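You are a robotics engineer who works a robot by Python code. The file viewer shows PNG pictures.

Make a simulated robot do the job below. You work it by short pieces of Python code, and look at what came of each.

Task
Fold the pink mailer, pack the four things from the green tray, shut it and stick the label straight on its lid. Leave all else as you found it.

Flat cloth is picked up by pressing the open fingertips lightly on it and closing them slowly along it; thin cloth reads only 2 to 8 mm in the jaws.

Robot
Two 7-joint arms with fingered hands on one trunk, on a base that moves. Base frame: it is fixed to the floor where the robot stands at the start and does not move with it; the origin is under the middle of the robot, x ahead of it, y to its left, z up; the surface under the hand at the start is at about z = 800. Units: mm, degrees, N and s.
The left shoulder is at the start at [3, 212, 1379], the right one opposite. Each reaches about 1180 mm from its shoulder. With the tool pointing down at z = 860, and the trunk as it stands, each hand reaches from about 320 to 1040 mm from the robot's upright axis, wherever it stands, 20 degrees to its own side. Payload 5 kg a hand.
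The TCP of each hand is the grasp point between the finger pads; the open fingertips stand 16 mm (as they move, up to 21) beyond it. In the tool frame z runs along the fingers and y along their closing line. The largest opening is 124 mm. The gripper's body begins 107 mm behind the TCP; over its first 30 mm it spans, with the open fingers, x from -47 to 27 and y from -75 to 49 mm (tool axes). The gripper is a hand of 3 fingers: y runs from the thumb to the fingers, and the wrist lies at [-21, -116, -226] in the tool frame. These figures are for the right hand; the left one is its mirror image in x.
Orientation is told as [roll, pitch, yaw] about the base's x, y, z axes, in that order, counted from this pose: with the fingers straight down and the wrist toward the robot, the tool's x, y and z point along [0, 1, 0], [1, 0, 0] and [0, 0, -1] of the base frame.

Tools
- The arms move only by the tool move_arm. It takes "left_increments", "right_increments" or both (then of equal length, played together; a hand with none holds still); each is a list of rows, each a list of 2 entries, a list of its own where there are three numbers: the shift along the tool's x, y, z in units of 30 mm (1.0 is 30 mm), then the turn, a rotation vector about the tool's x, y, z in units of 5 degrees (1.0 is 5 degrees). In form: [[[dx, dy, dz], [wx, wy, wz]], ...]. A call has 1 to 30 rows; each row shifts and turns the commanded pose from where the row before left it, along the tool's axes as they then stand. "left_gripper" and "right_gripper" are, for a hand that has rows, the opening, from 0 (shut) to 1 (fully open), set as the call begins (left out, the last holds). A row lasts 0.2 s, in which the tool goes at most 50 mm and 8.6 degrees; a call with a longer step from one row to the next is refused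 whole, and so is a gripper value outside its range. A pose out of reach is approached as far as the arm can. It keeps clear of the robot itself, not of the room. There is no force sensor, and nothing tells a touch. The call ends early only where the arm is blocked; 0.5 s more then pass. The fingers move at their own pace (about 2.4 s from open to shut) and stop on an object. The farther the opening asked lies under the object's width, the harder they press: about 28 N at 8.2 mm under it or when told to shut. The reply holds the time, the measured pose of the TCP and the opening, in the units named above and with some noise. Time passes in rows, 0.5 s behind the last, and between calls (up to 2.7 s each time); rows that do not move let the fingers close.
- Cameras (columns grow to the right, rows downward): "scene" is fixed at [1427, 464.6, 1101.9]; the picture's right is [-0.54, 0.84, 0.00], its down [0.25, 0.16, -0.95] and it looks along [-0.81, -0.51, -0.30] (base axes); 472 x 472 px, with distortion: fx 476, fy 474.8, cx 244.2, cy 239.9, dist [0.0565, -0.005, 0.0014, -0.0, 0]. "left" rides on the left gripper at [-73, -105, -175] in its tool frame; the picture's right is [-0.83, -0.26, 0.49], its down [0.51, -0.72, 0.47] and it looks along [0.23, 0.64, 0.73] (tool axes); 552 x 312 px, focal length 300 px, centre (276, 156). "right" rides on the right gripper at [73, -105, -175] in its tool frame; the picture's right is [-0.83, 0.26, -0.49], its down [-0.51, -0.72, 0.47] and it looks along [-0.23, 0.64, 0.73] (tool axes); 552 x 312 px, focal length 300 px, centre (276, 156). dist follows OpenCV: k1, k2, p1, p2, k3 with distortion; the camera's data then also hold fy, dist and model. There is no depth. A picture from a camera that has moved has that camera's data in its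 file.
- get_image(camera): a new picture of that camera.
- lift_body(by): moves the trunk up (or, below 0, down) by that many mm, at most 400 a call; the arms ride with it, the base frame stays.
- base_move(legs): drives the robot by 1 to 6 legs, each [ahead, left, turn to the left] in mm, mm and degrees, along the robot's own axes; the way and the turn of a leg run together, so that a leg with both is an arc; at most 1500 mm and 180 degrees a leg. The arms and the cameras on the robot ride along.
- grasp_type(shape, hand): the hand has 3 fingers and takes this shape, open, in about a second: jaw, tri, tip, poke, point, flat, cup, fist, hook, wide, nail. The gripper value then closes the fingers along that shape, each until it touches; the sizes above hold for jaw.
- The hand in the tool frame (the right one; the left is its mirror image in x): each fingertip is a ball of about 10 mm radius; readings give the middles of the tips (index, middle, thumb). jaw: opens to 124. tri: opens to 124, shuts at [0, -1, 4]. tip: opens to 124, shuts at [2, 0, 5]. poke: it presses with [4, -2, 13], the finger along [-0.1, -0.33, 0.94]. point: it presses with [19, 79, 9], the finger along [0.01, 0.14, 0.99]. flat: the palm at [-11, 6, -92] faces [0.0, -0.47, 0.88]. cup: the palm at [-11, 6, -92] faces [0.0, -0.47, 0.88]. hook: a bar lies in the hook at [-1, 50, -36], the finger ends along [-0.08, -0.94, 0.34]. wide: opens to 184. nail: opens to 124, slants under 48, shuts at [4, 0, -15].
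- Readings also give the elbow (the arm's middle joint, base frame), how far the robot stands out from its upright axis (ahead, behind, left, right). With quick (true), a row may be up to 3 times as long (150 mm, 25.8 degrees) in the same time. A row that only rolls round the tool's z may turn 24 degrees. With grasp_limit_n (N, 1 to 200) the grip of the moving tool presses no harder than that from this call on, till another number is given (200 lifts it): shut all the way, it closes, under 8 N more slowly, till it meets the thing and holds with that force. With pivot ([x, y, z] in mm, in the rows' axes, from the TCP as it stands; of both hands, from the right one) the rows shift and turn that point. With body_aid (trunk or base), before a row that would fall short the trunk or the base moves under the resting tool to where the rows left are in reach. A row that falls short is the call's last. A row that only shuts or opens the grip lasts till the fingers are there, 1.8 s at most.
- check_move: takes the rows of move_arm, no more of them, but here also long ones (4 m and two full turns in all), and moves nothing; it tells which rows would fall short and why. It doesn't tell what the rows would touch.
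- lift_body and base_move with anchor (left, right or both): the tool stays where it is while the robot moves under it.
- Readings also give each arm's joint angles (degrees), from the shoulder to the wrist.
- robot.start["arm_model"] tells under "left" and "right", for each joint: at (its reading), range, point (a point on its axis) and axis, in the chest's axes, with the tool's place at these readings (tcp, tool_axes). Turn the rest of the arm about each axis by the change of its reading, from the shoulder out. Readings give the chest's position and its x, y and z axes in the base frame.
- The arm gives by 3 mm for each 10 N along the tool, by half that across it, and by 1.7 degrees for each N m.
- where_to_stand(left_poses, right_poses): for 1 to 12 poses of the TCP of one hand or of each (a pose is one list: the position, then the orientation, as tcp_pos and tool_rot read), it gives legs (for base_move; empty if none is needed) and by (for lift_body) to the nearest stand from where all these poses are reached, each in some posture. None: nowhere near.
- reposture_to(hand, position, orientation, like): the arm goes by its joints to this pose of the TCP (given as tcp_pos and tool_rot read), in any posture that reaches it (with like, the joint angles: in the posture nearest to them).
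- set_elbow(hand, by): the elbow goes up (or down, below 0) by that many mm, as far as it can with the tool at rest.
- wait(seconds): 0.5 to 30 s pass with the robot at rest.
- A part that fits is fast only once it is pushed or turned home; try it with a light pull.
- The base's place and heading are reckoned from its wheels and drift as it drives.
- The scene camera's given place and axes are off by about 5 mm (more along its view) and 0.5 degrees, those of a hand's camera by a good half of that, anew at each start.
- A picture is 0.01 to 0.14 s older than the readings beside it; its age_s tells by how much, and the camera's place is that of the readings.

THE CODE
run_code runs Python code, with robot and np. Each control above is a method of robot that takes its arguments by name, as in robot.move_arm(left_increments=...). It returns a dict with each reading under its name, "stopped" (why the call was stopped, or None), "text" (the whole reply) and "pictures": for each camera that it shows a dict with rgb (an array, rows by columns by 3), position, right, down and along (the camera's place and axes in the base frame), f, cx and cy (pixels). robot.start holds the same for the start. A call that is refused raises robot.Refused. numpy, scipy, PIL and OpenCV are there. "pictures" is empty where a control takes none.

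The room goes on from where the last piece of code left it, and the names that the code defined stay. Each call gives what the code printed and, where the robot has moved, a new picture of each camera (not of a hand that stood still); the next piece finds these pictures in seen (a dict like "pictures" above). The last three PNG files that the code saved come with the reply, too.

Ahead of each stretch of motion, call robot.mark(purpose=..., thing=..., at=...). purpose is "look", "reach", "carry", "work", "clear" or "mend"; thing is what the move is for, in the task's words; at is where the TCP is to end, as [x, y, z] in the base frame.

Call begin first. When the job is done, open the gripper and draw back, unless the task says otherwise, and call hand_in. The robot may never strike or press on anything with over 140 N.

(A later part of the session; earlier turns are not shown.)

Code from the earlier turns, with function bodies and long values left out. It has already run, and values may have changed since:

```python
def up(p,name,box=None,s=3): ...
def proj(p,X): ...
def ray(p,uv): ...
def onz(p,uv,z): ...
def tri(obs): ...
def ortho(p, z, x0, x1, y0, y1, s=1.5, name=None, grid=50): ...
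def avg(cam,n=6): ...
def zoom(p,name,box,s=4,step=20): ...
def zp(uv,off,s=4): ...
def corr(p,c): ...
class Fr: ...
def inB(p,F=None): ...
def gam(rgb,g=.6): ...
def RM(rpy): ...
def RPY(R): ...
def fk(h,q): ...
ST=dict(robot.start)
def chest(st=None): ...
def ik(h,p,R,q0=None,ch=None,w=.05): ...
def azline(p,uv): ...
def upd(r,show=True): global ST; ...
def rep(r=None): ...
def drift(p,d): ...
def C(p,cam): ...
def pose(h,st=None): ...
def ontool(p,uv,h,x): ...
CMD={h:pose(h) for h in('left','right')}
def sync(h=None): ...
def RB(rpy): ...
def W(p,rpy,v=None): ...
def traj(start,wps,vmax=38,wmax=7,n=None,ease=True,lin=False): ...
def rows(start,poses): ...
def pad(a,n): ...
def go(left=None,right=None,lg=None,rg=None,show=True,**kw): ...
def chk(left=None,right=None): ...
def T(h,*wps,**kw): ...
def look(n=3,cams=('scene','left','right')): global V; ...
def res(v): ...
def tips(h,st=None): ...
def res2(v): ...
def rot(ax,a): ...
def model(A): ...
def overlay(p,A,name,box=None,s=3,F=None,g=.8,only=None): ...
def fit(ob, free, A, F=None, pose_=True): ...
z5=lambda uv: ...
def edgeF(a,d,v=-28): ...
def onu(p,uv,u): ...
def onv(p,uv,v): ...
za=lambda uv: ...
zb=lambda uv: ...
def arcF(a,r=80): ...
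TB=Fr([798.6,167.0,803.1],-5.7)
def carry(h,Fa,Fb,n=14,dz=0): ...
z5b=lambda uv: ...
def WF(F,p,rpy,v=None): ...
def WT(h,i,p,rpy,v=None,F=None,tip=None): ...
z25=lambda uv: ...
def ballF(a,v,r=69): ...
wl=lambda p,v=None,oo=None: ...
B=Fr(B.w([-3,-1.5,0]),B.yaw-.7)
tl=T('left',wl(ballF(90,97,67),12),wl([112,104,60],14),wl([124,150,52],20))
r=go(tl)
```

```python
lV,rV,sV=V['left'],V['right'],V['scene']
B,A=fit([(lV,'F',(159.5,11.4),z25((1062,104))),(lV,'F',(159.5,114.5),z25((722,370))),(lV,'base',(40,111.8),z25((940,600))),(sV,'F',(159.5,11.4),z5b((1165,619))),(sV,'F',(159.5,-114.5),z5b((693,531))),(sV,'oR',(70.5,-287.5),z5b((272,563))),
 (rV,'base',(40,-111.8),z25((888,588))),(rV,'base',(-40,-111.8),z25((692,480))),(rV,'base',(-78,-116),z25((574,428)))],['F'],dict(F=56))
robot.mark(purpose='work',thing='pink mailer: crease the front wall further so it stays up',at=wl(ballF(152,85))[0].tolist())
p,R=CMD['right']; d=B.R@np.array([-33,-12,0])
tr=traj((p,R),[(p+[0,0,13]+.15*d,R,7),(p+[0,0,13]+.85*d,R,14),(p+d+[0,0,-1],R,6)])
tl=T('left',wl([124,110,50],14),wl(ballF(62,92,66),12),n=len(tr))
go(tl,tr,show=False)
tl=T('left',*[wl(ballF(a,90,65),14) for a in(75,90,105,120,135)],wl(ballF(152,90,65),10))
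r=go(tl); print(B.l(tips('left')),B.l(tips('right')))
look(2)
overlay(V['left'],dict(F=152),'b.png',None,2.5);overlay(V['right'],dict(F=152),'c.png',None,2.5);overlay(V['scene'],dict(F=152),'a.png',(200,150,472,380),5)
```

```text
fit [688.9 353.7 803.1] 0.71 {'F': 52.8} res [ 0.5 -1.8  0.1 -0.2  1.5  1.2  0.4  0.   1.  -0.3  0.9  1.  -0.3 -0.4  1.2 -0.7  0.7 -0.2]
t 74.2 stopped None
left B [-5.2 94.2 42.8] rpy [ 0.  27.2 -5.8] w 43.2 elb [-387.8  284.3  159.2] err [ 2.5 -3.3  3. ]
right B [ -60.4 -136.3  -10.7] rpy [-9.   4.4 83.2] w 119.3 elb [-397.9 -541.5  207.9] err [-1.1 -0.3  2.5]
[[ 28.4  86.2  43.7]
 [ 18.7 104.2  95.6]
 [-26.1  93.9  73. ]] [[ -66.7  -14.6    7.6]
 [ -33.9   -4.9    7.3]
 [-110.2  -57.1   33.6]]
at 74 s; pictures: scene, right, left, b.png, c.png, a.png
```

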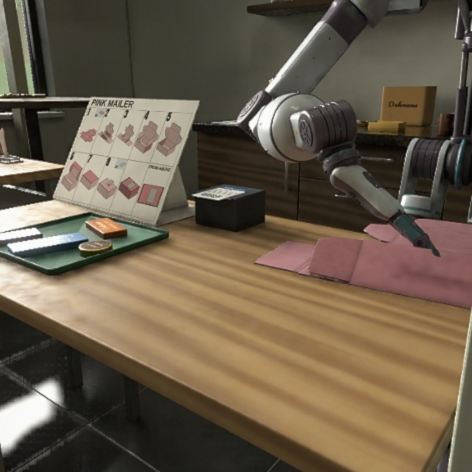

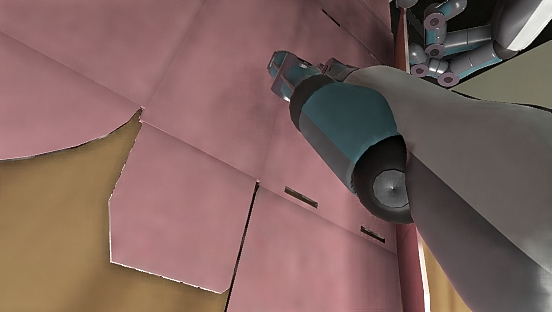

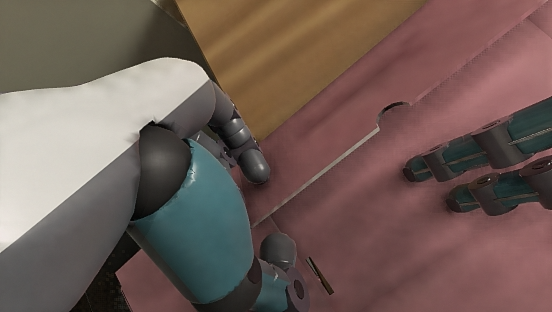

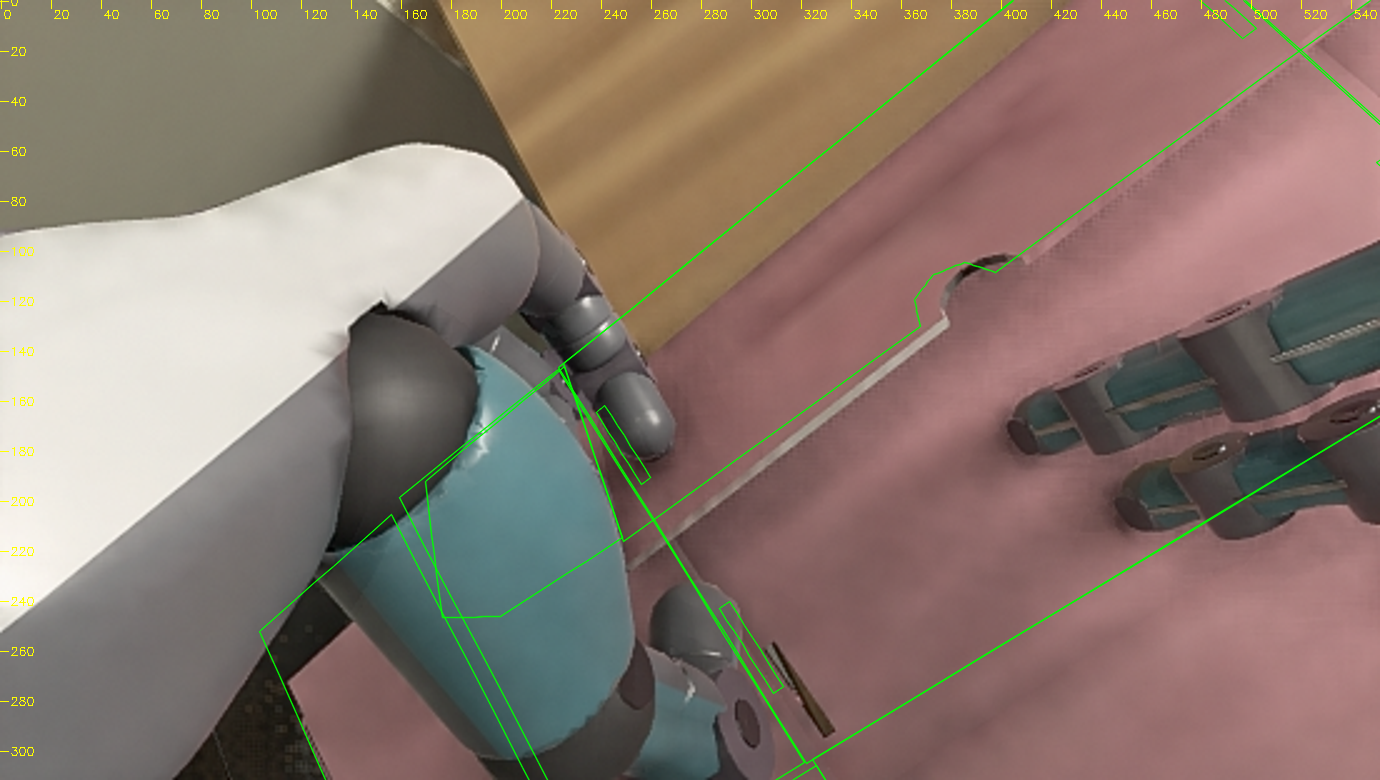

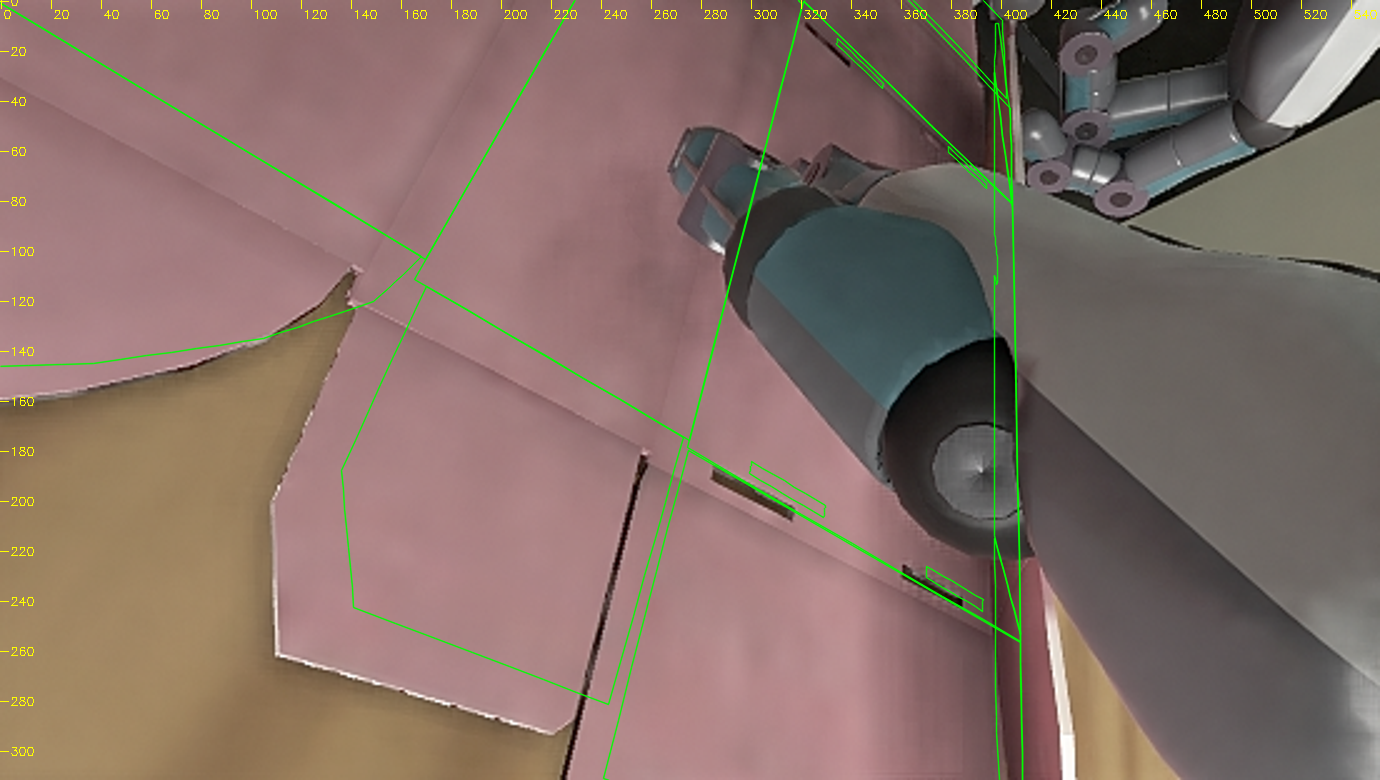

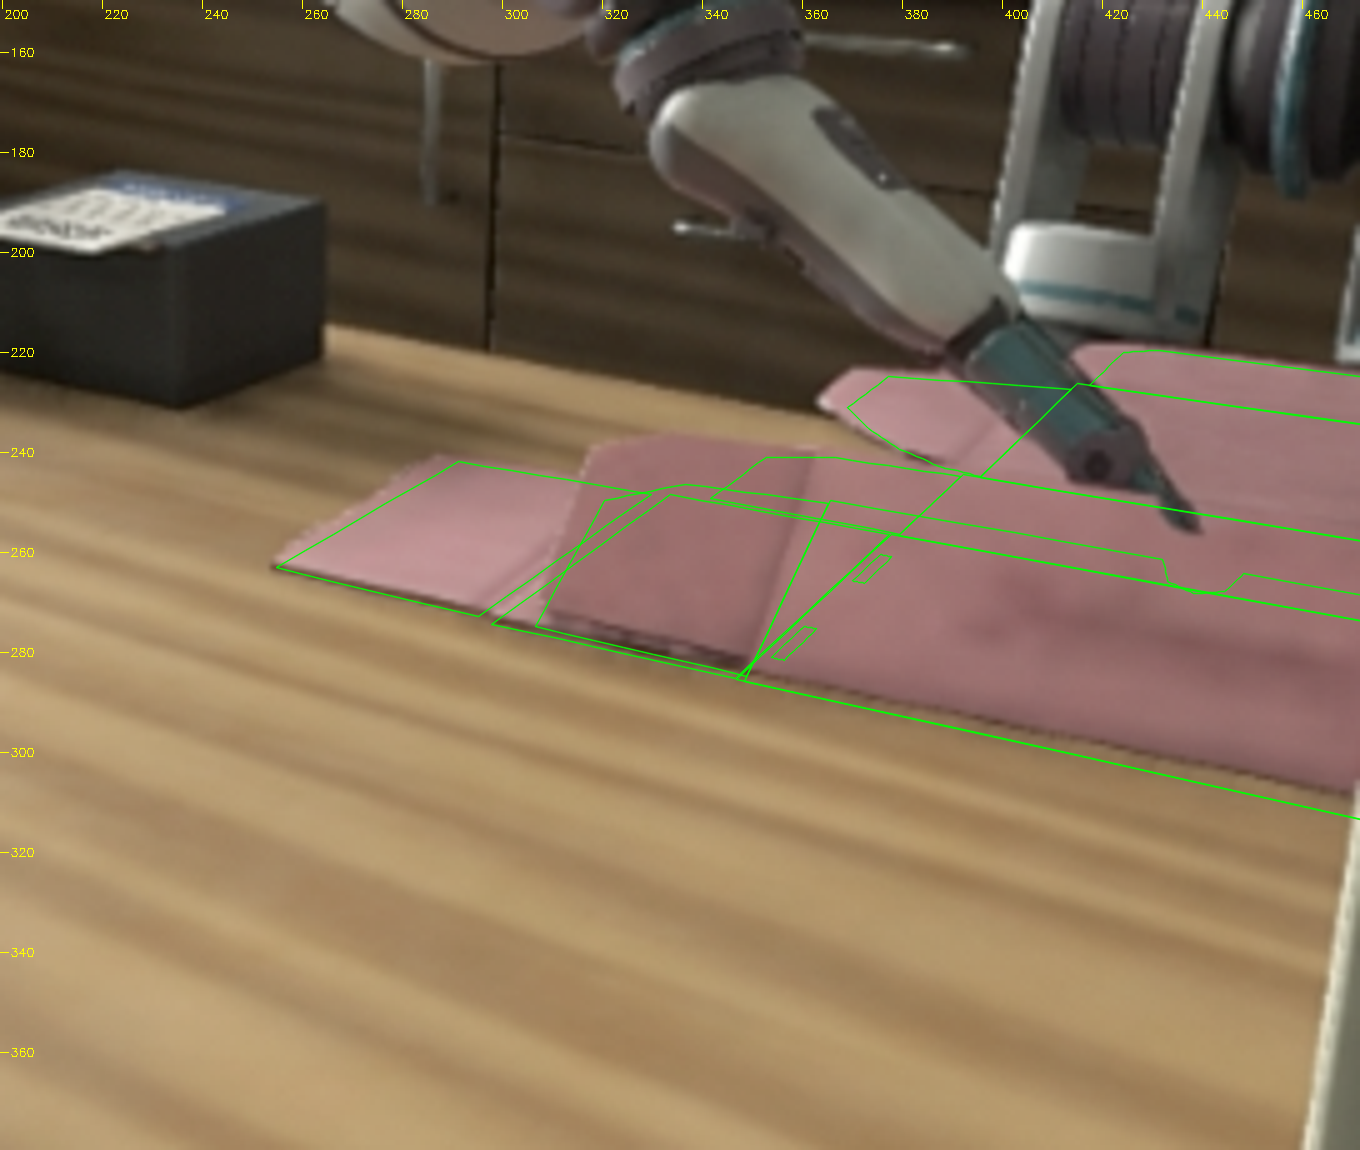

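```python
lV,rV,sV=V['left'],V['right'],V['scene']
B,A=fit([(lV,'F',(159.5,11.4),z25((947,324))),(lV,'F',(159.5,-11.4),z25((1028,264))),(lV,'base',(-40,111.8),z25((802,690))),(sV,'F',(159.5,-114.5),z5b((818,446))),(sV,'oR',(70.5,-287.5),z5b((272,563))),(sV,'base',(78,-116),z5b((751,664))),
 (rV,'base',(40,-111.8),z25((932,586))),(rV,'base',(-40,-111.8),z25((752,493))),(rV,'base',(-78,-116),z25((644,455)))],['F'],dict(F=135))
print(TB.l(B.c),B.yaw-TB.yaw); rep(); print(B.l(tips('left')),ST['left_fingertips'],B.l(tips('right')))
overlay(V['left'],A,'b.png',None,2.5);overlay(V['right'],A,'c.png',None,2.5);overlay(V['scene'],A,'a.png',(200,150,472,380),5)
```

```text
fit [672.9 348.3 803.1] 2.8 {'F': 138.9} res [ 1.1 -0.4  0.8 -1.2  0.8  0.8  0.8  1.3  1.4 -0.2 -0.9  0.3  0.3 -0.1  1.5 -0.3  1.2 -2. ]
[-143.1  167.9    0. ] 8.497084330745883
t 74.2 stopped None
left B [14.5 98.9 42.8] rpy [-0.  27.2 -7.9] w 43.2 elb [-361.   302.8  159.2] err [ 2.3 -3.4  3. ]
right B [ -49.  -129.5  -10.7] rpy [-9.   4.4 81.1] w 119.3 elb [-401.1 -522.2  207.9] err [-1.2 -0.3  2.5]
[[ 47.7  89.6  43.7]
 [ 38.7 108.   95.6]
 [ -6.4  99.4  73. ]] [[-4.6, 30.0, -16.4], [12.4, -3.9, -57.4], [-2.4, -32.3, -17.4]] [[-51.   -7.7   7.6]
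 [-17.8   0.9   7.3]
 [-96.  -48.5  33.6]]
at 74 s; pictures: b.png, c.png, a.png
```

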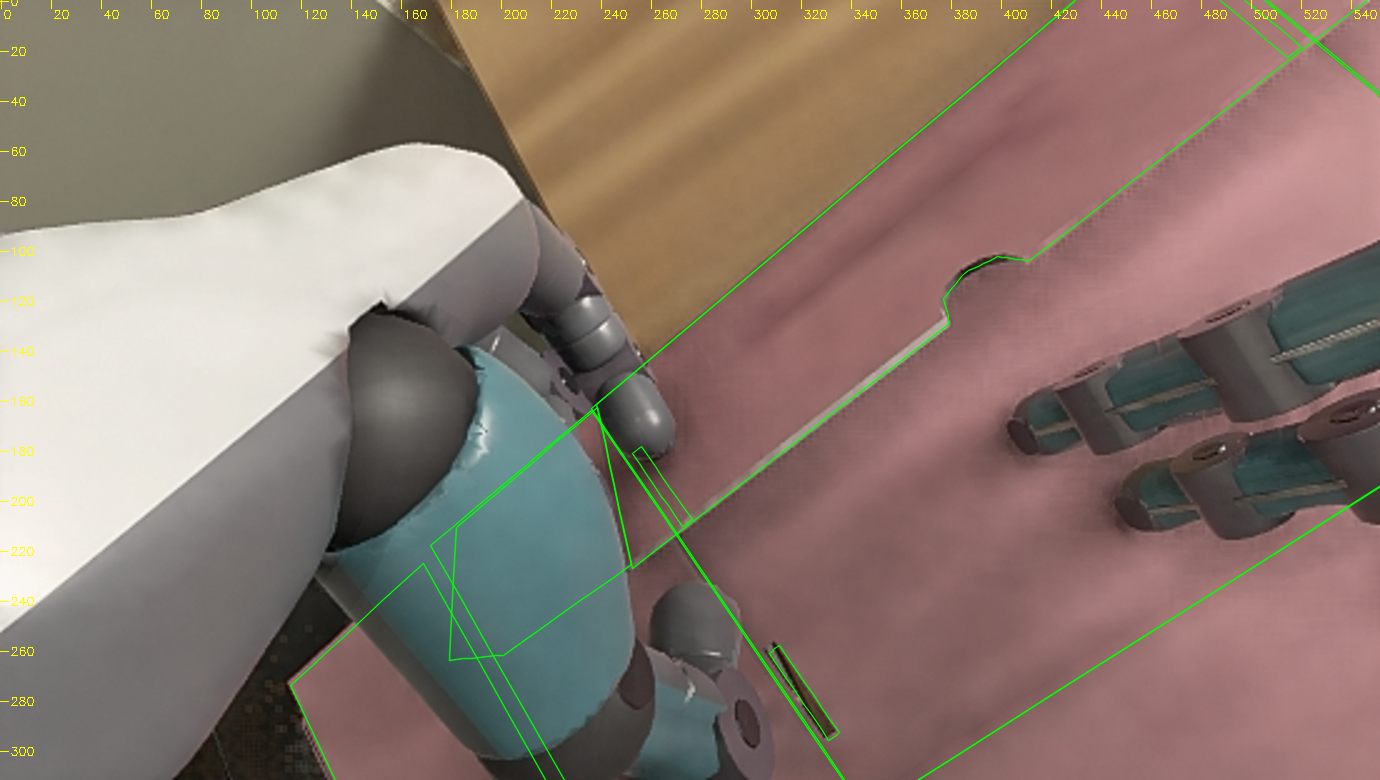

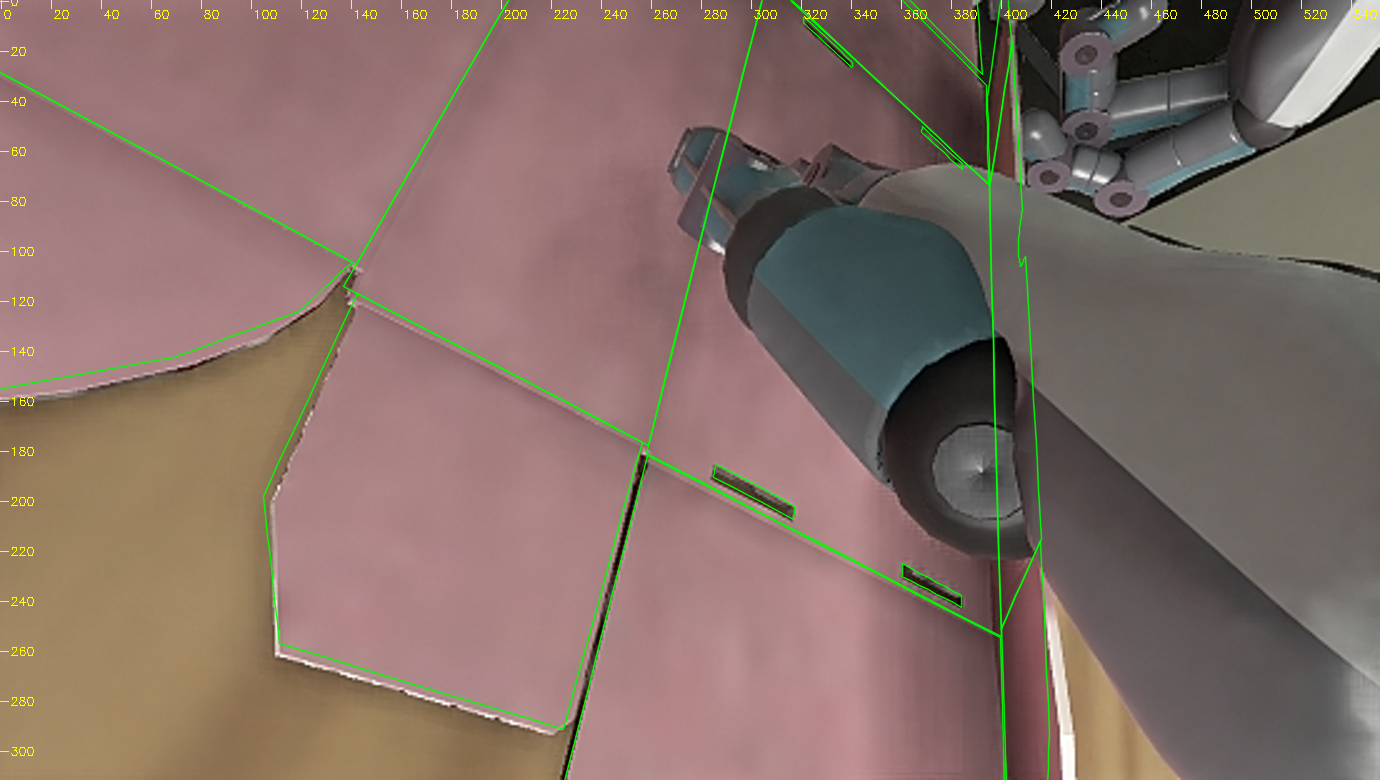

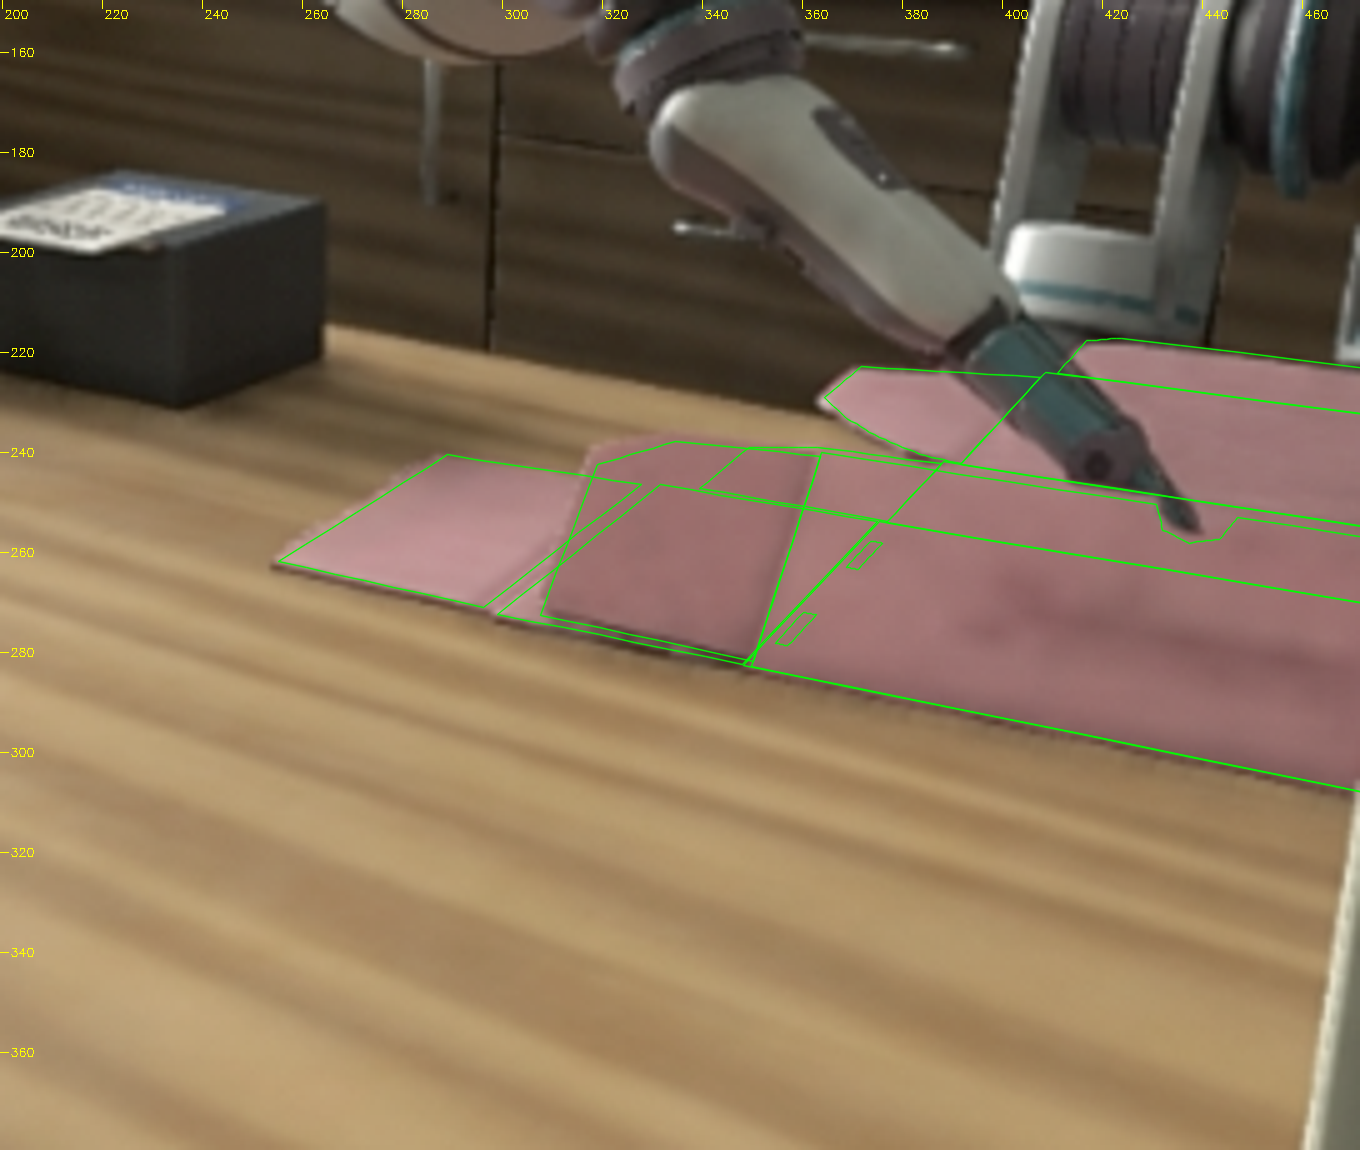

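```python
def rel(h,d,v=None,base=None):
    p,R=(base or CMD[h])[:2]; return (p+B.R@np.array(d,float),R,v)
r=go(T('left',rel('left',[-13,0,-11],5))); print(B.l(tips('left')),ST['left_fingertips'],B.l(tips('right')))
look(2)
overlay(V['left'],dict(F=155),'b.png',None,2.5);overlay(V['scene'],dict(F=155),'a.png',(200,150,472,380),5)
```

```text
t 75.7 stopped None
left B [ 5.4 98.7 38.8] rpy [-0.3 26.1 -7.9] w 44.3 elb [-372.5  310.6  157.8] err [ 6.2 -3.6 10. ]
right B [ -50.4 -129.9  -10.2] rpy [-9.3  3.7 81.5] w 0.0 elb [-404.2 -523.3  209.5] err [-2.5 -0.7  3. ]
[[ 39.9  89.6  39.9]
 [ 28.6 108.3  92. ]
 [-15.7 100.1  68.6]] [[-4.4, 31.4, -16.6], [12.4, -3.9, -57.4], [-1.6, -32.0, -17.5]] [[-54.3  -7.8   9.2]
 [-20.5  -0.2   7.7]
 [-98.2 -49.8  34.6]]
at 76 s; pictures: scene, right, left, b.png, a.png
```

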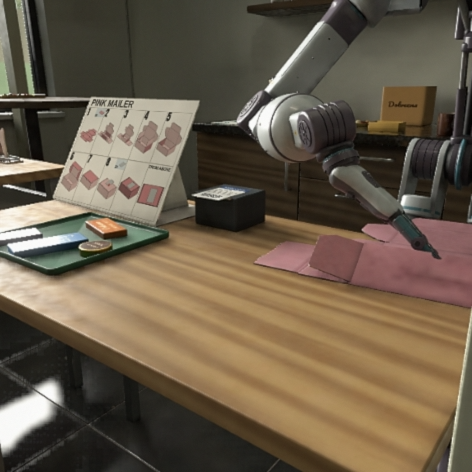

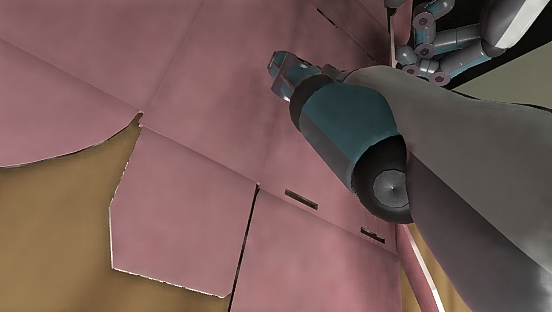

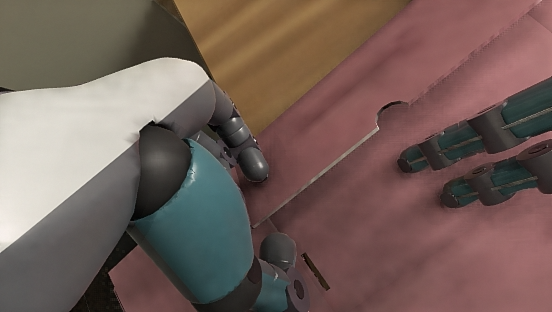

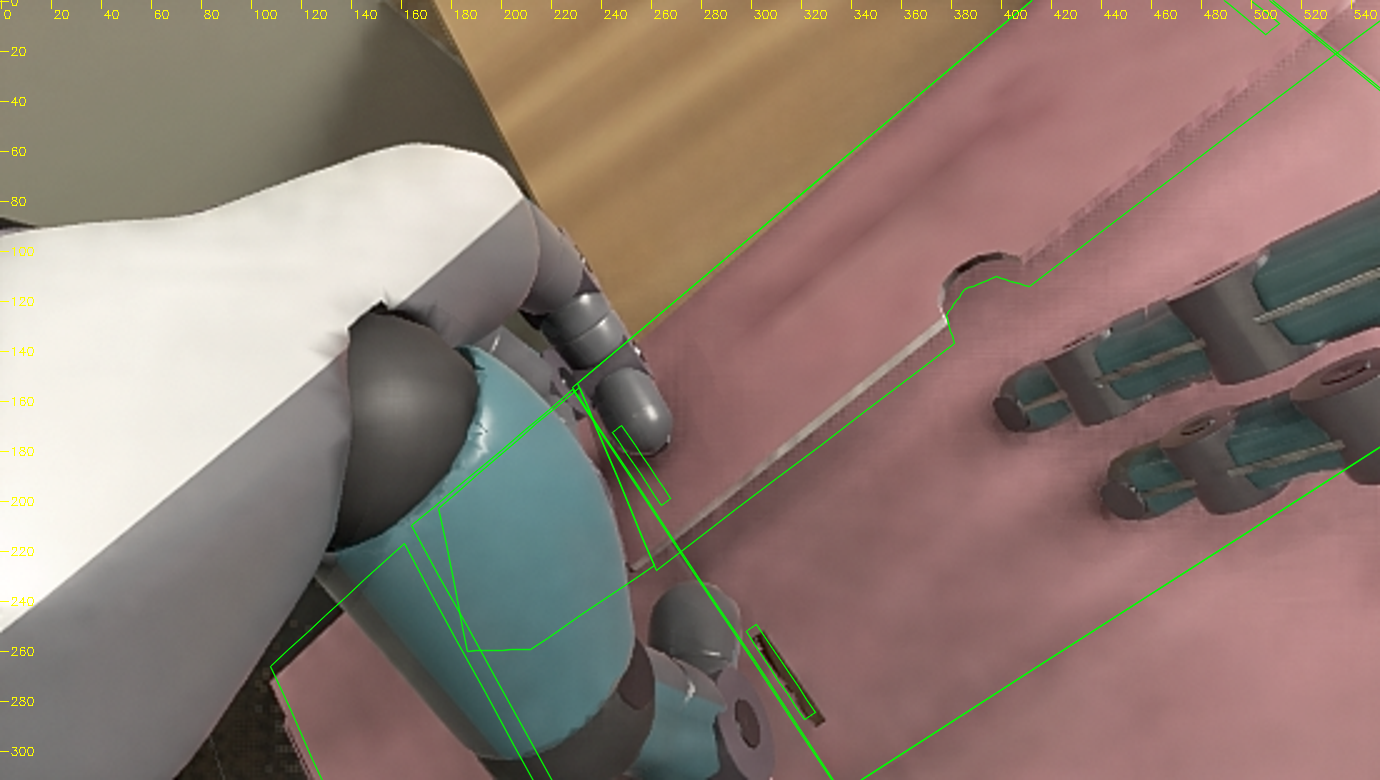

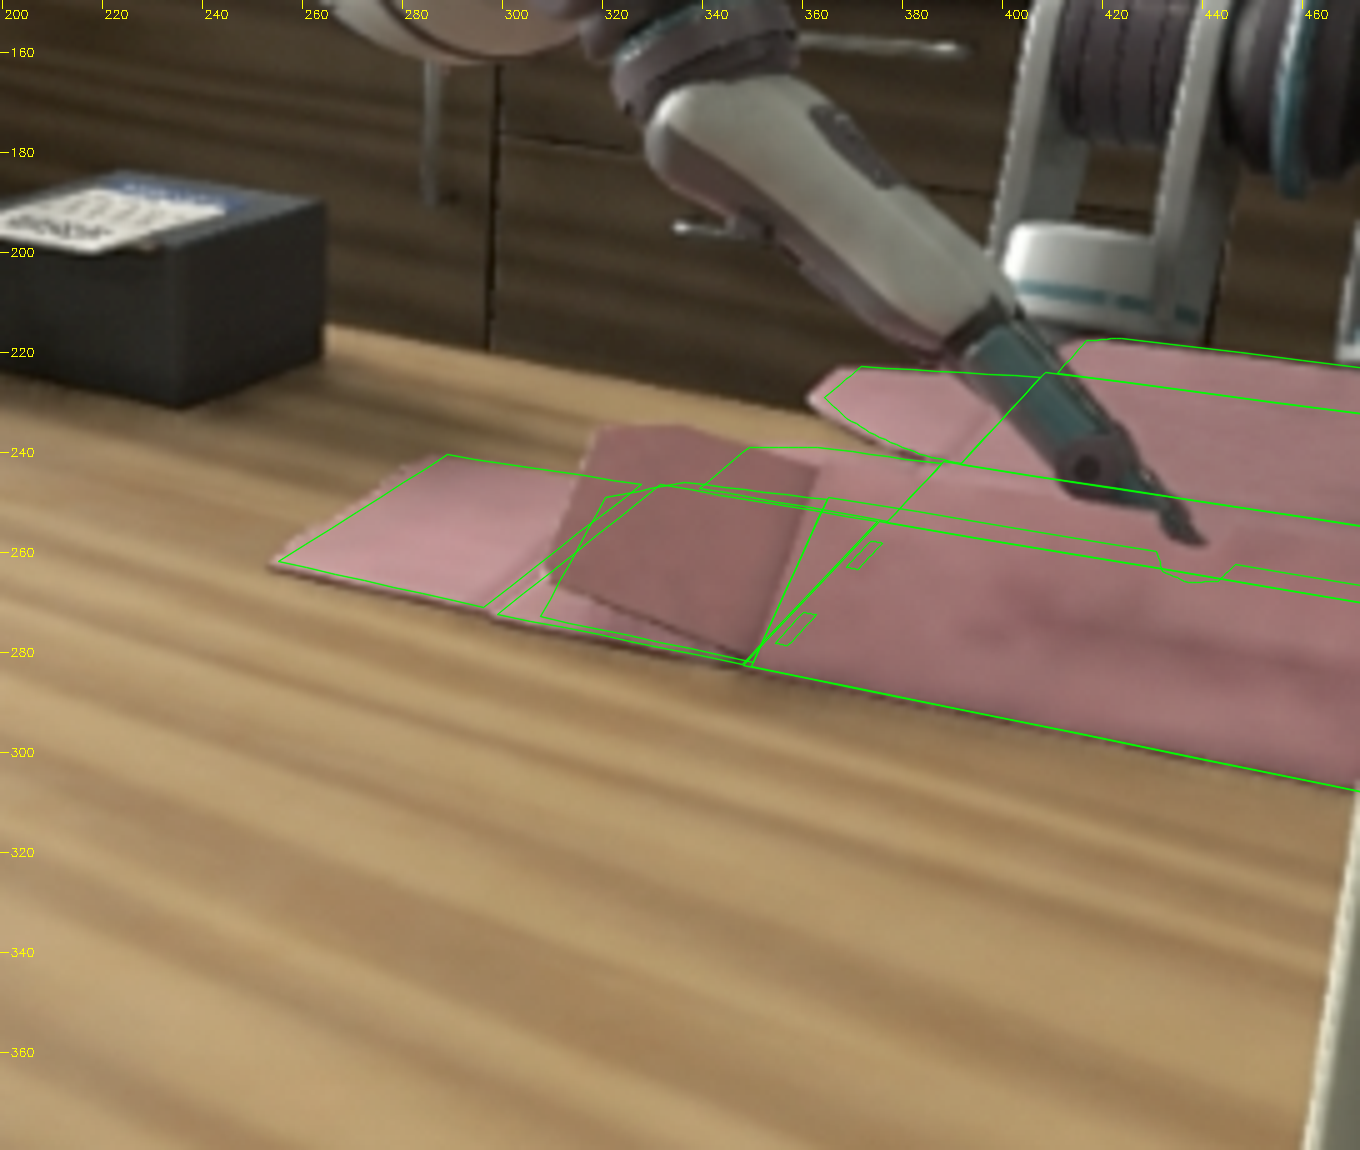

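```python
B=Fr(B.w([-3,-1,0]),B.yaw+.3)
robot.mark(purpose='reach',thing='pink mailer: left front ear',at=wl([118,150,55])[0].tolist())
o=[0,26,-8]
tl=T('left',wl([50,90,50],10),wl(ballF(110,92,60),14),wl(ballF(85,96,62),14),wl([114,112,56],16),wl([120,150,52],20))
r=go(tl); print(B.l(tips('left')),r['left_fingertips'])
look(2)
overlay(V['left'],dict(F=85),'b.png',None,2.5);overlay(V['right'],dict(F=85),'c.png',None,2.5);overlay(V['scene'],dict(F=85),'a.png',(200,150,472,380),5)
```

```text
t 79.2 stopped None
left B [ 87.5 157.2  52.9] rpy [-0.1 26.  -7.7] w 43.2 elb [-316.3  326.2  188.3] err [ 0.7 -1.4  1.5]
right B [ -45.7 -130.2  -10.3] rpy [-9.3  4.3 80.8] w 119.0 elb [-403.2 -519.5  208.3] err [-0.2 -2.2  2.9]
[[121.1 149.7  52.4]
 [110.6 165.9 105.8]
 [ 66.4 158.5  82.7]] [[-3.0, 31.0, -14.6], [11.6, -3.7, -57.1], [-1.6, -32.0, -17.5]]
at 79 s; pictures: scene, right, left, b.png, c.png, a.png
```

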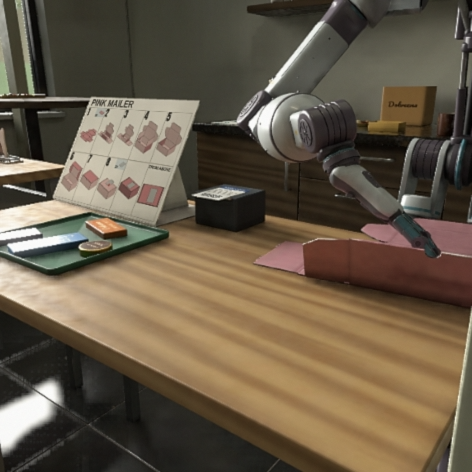

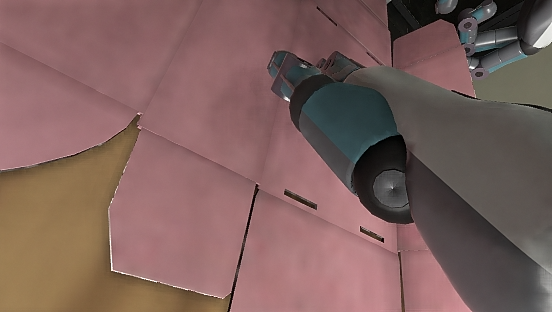

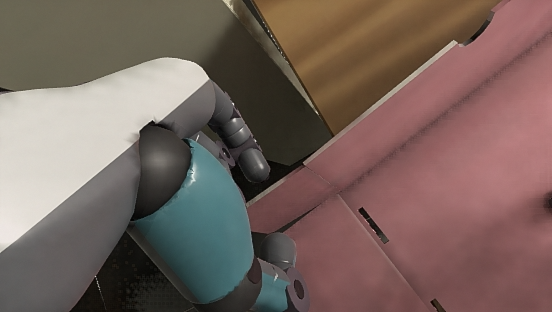

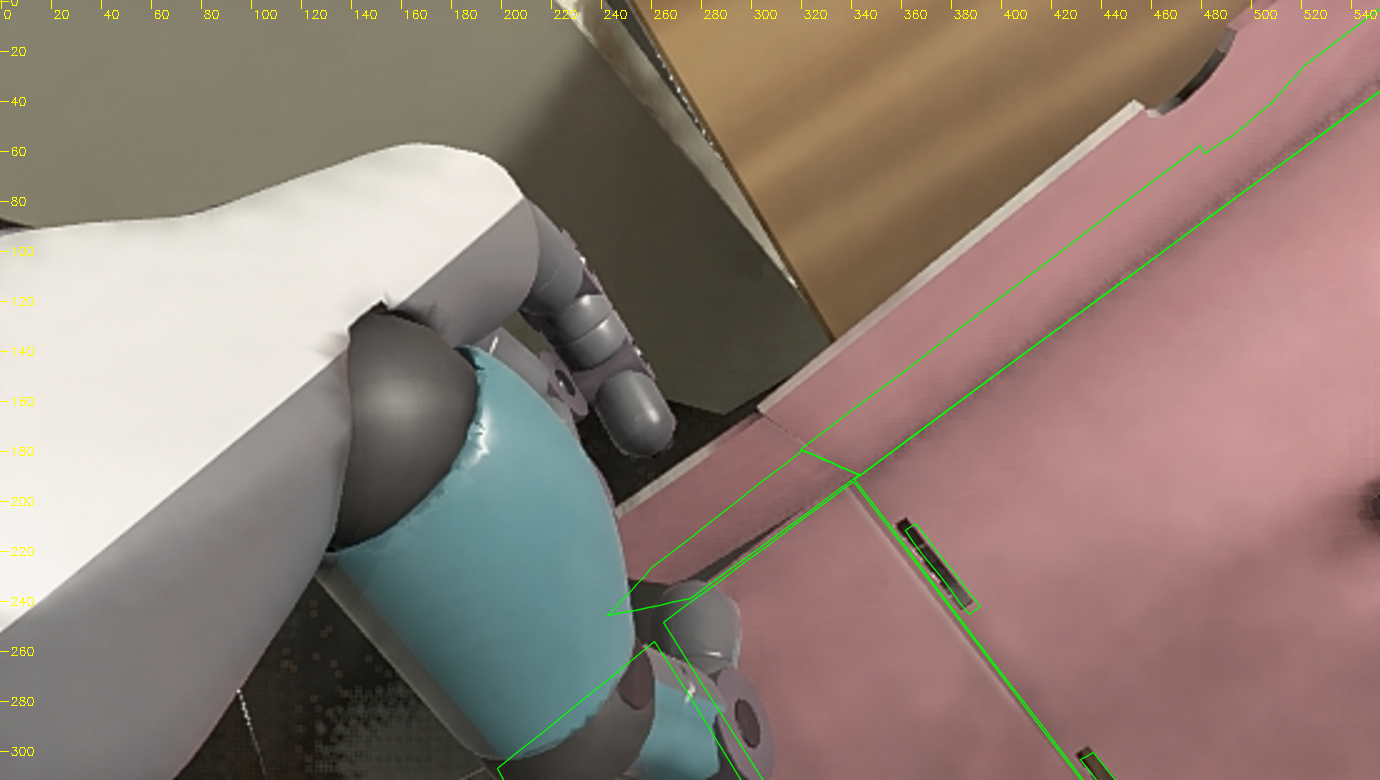

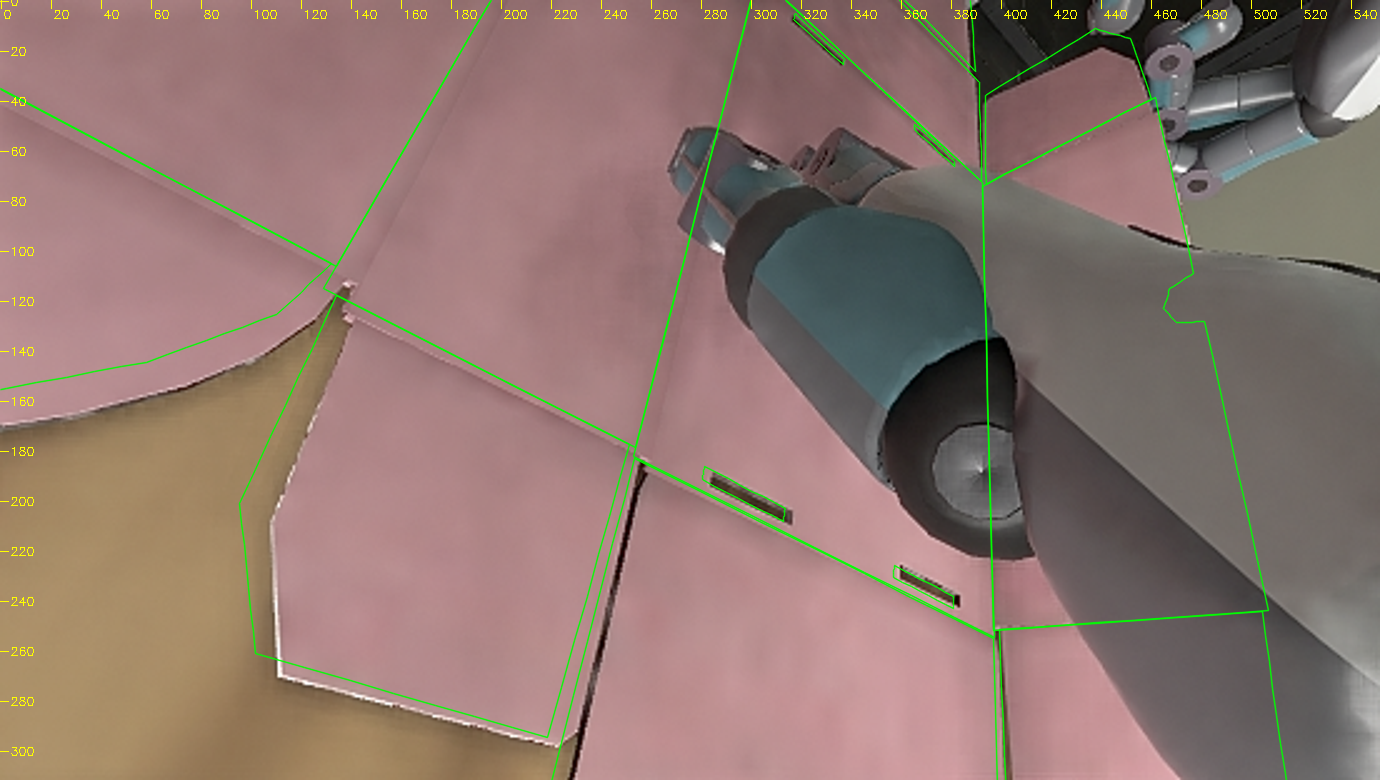

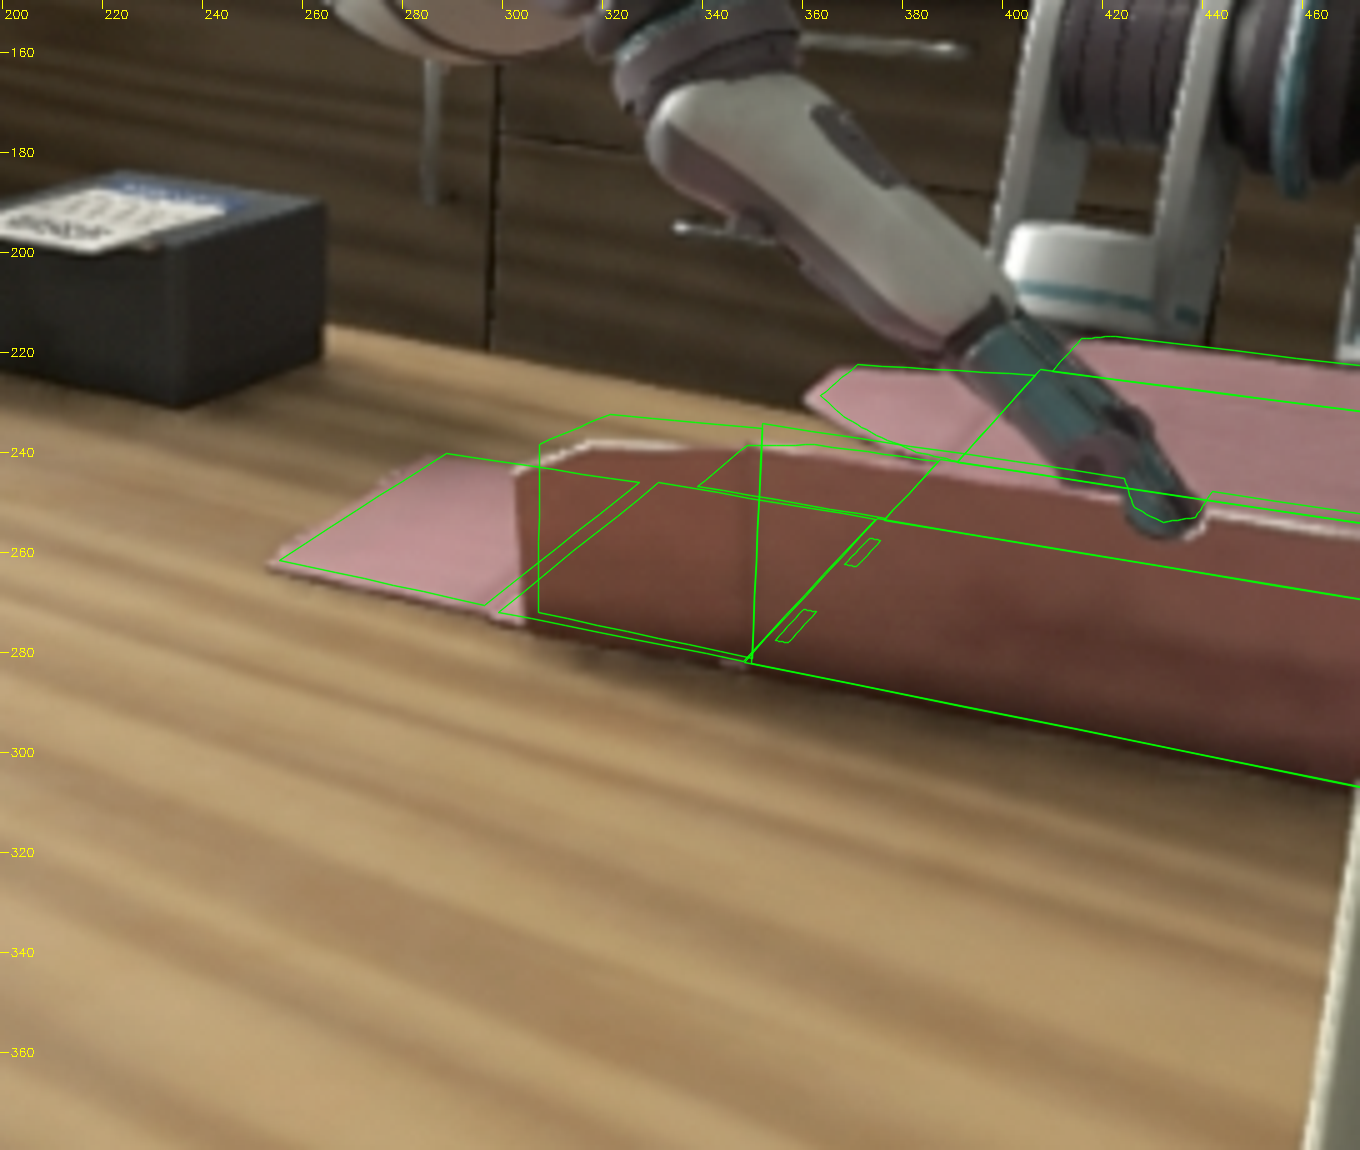

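```python
lV,rV,sV=V['left'],V['right'],V['scene']
B,A=fit([(lV,'F',(159.5,11.4),z25((1143,108))),(lV,'F',(159.5,114.5),z25((762,411))),(lV,'base',(40,111.8),z25((937,565))),(sV,'F',(159.5,-114.5),z5b((747,446))),(sV,'F',(159.5,11.4),z5b((1205,513))),(sV,'oR',(70.5,-287.5),z5b((269,563))),
 (rV,'base',(40,-111.8),z25((930,586))),(rV,'base',(-40,-111.8),z25((751,498))),(rV,'base',(-78,-116),z25((645,461))),(rV,'eLF',(141,186.5),z25((1101,47))),(sV,'eRF',(141,-186.5),z5b((516,469)))],['F','eLF','eRF'],dict(F=75))
print(TB.l(B.c),B.yaw-TB.yaw)
r=upd(robot.wait(seconds=6)); a=V['left']['rgb'].astype(int); look(2); 
overlay(V['left'],A,'b.png',None,2.5); overlay(V['scene'],A,'a.png',(200,150,472,380),5)
```

```text
fit [672.1 347.6 803.1] 3.66 {'F': 76.4, 'eLF': -2.1, 'eRF': -5.4} res [-0.4 -0.1  1.2 -0.7  0.5  0.6  0.7 -0.4  0.7  0.1  1.2  0.4  0.4  0.9  1.   0.3 -0.3 -0.7  1.3 -0.5  0.7  0.4]
[-143.9  167.2    0. ] 9.35656572990015
t 85.2 stopped None
left B [ 86.4 156.1  52.4] rpy [-0.1 26.  -8.3] w 43.2 elb [-316.7  325.6  186.6] err [ 0.1 -1.4  1. ]
right B [ -49.  -129.8  -10.3] rpy [-9.3  4.2 80.1] w 0.0 elb [-410.4 -515.8  208.3] err [-0.1 -1.9  2.9]
at 85 s; pictures: scene, right, b.png, a.png
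```

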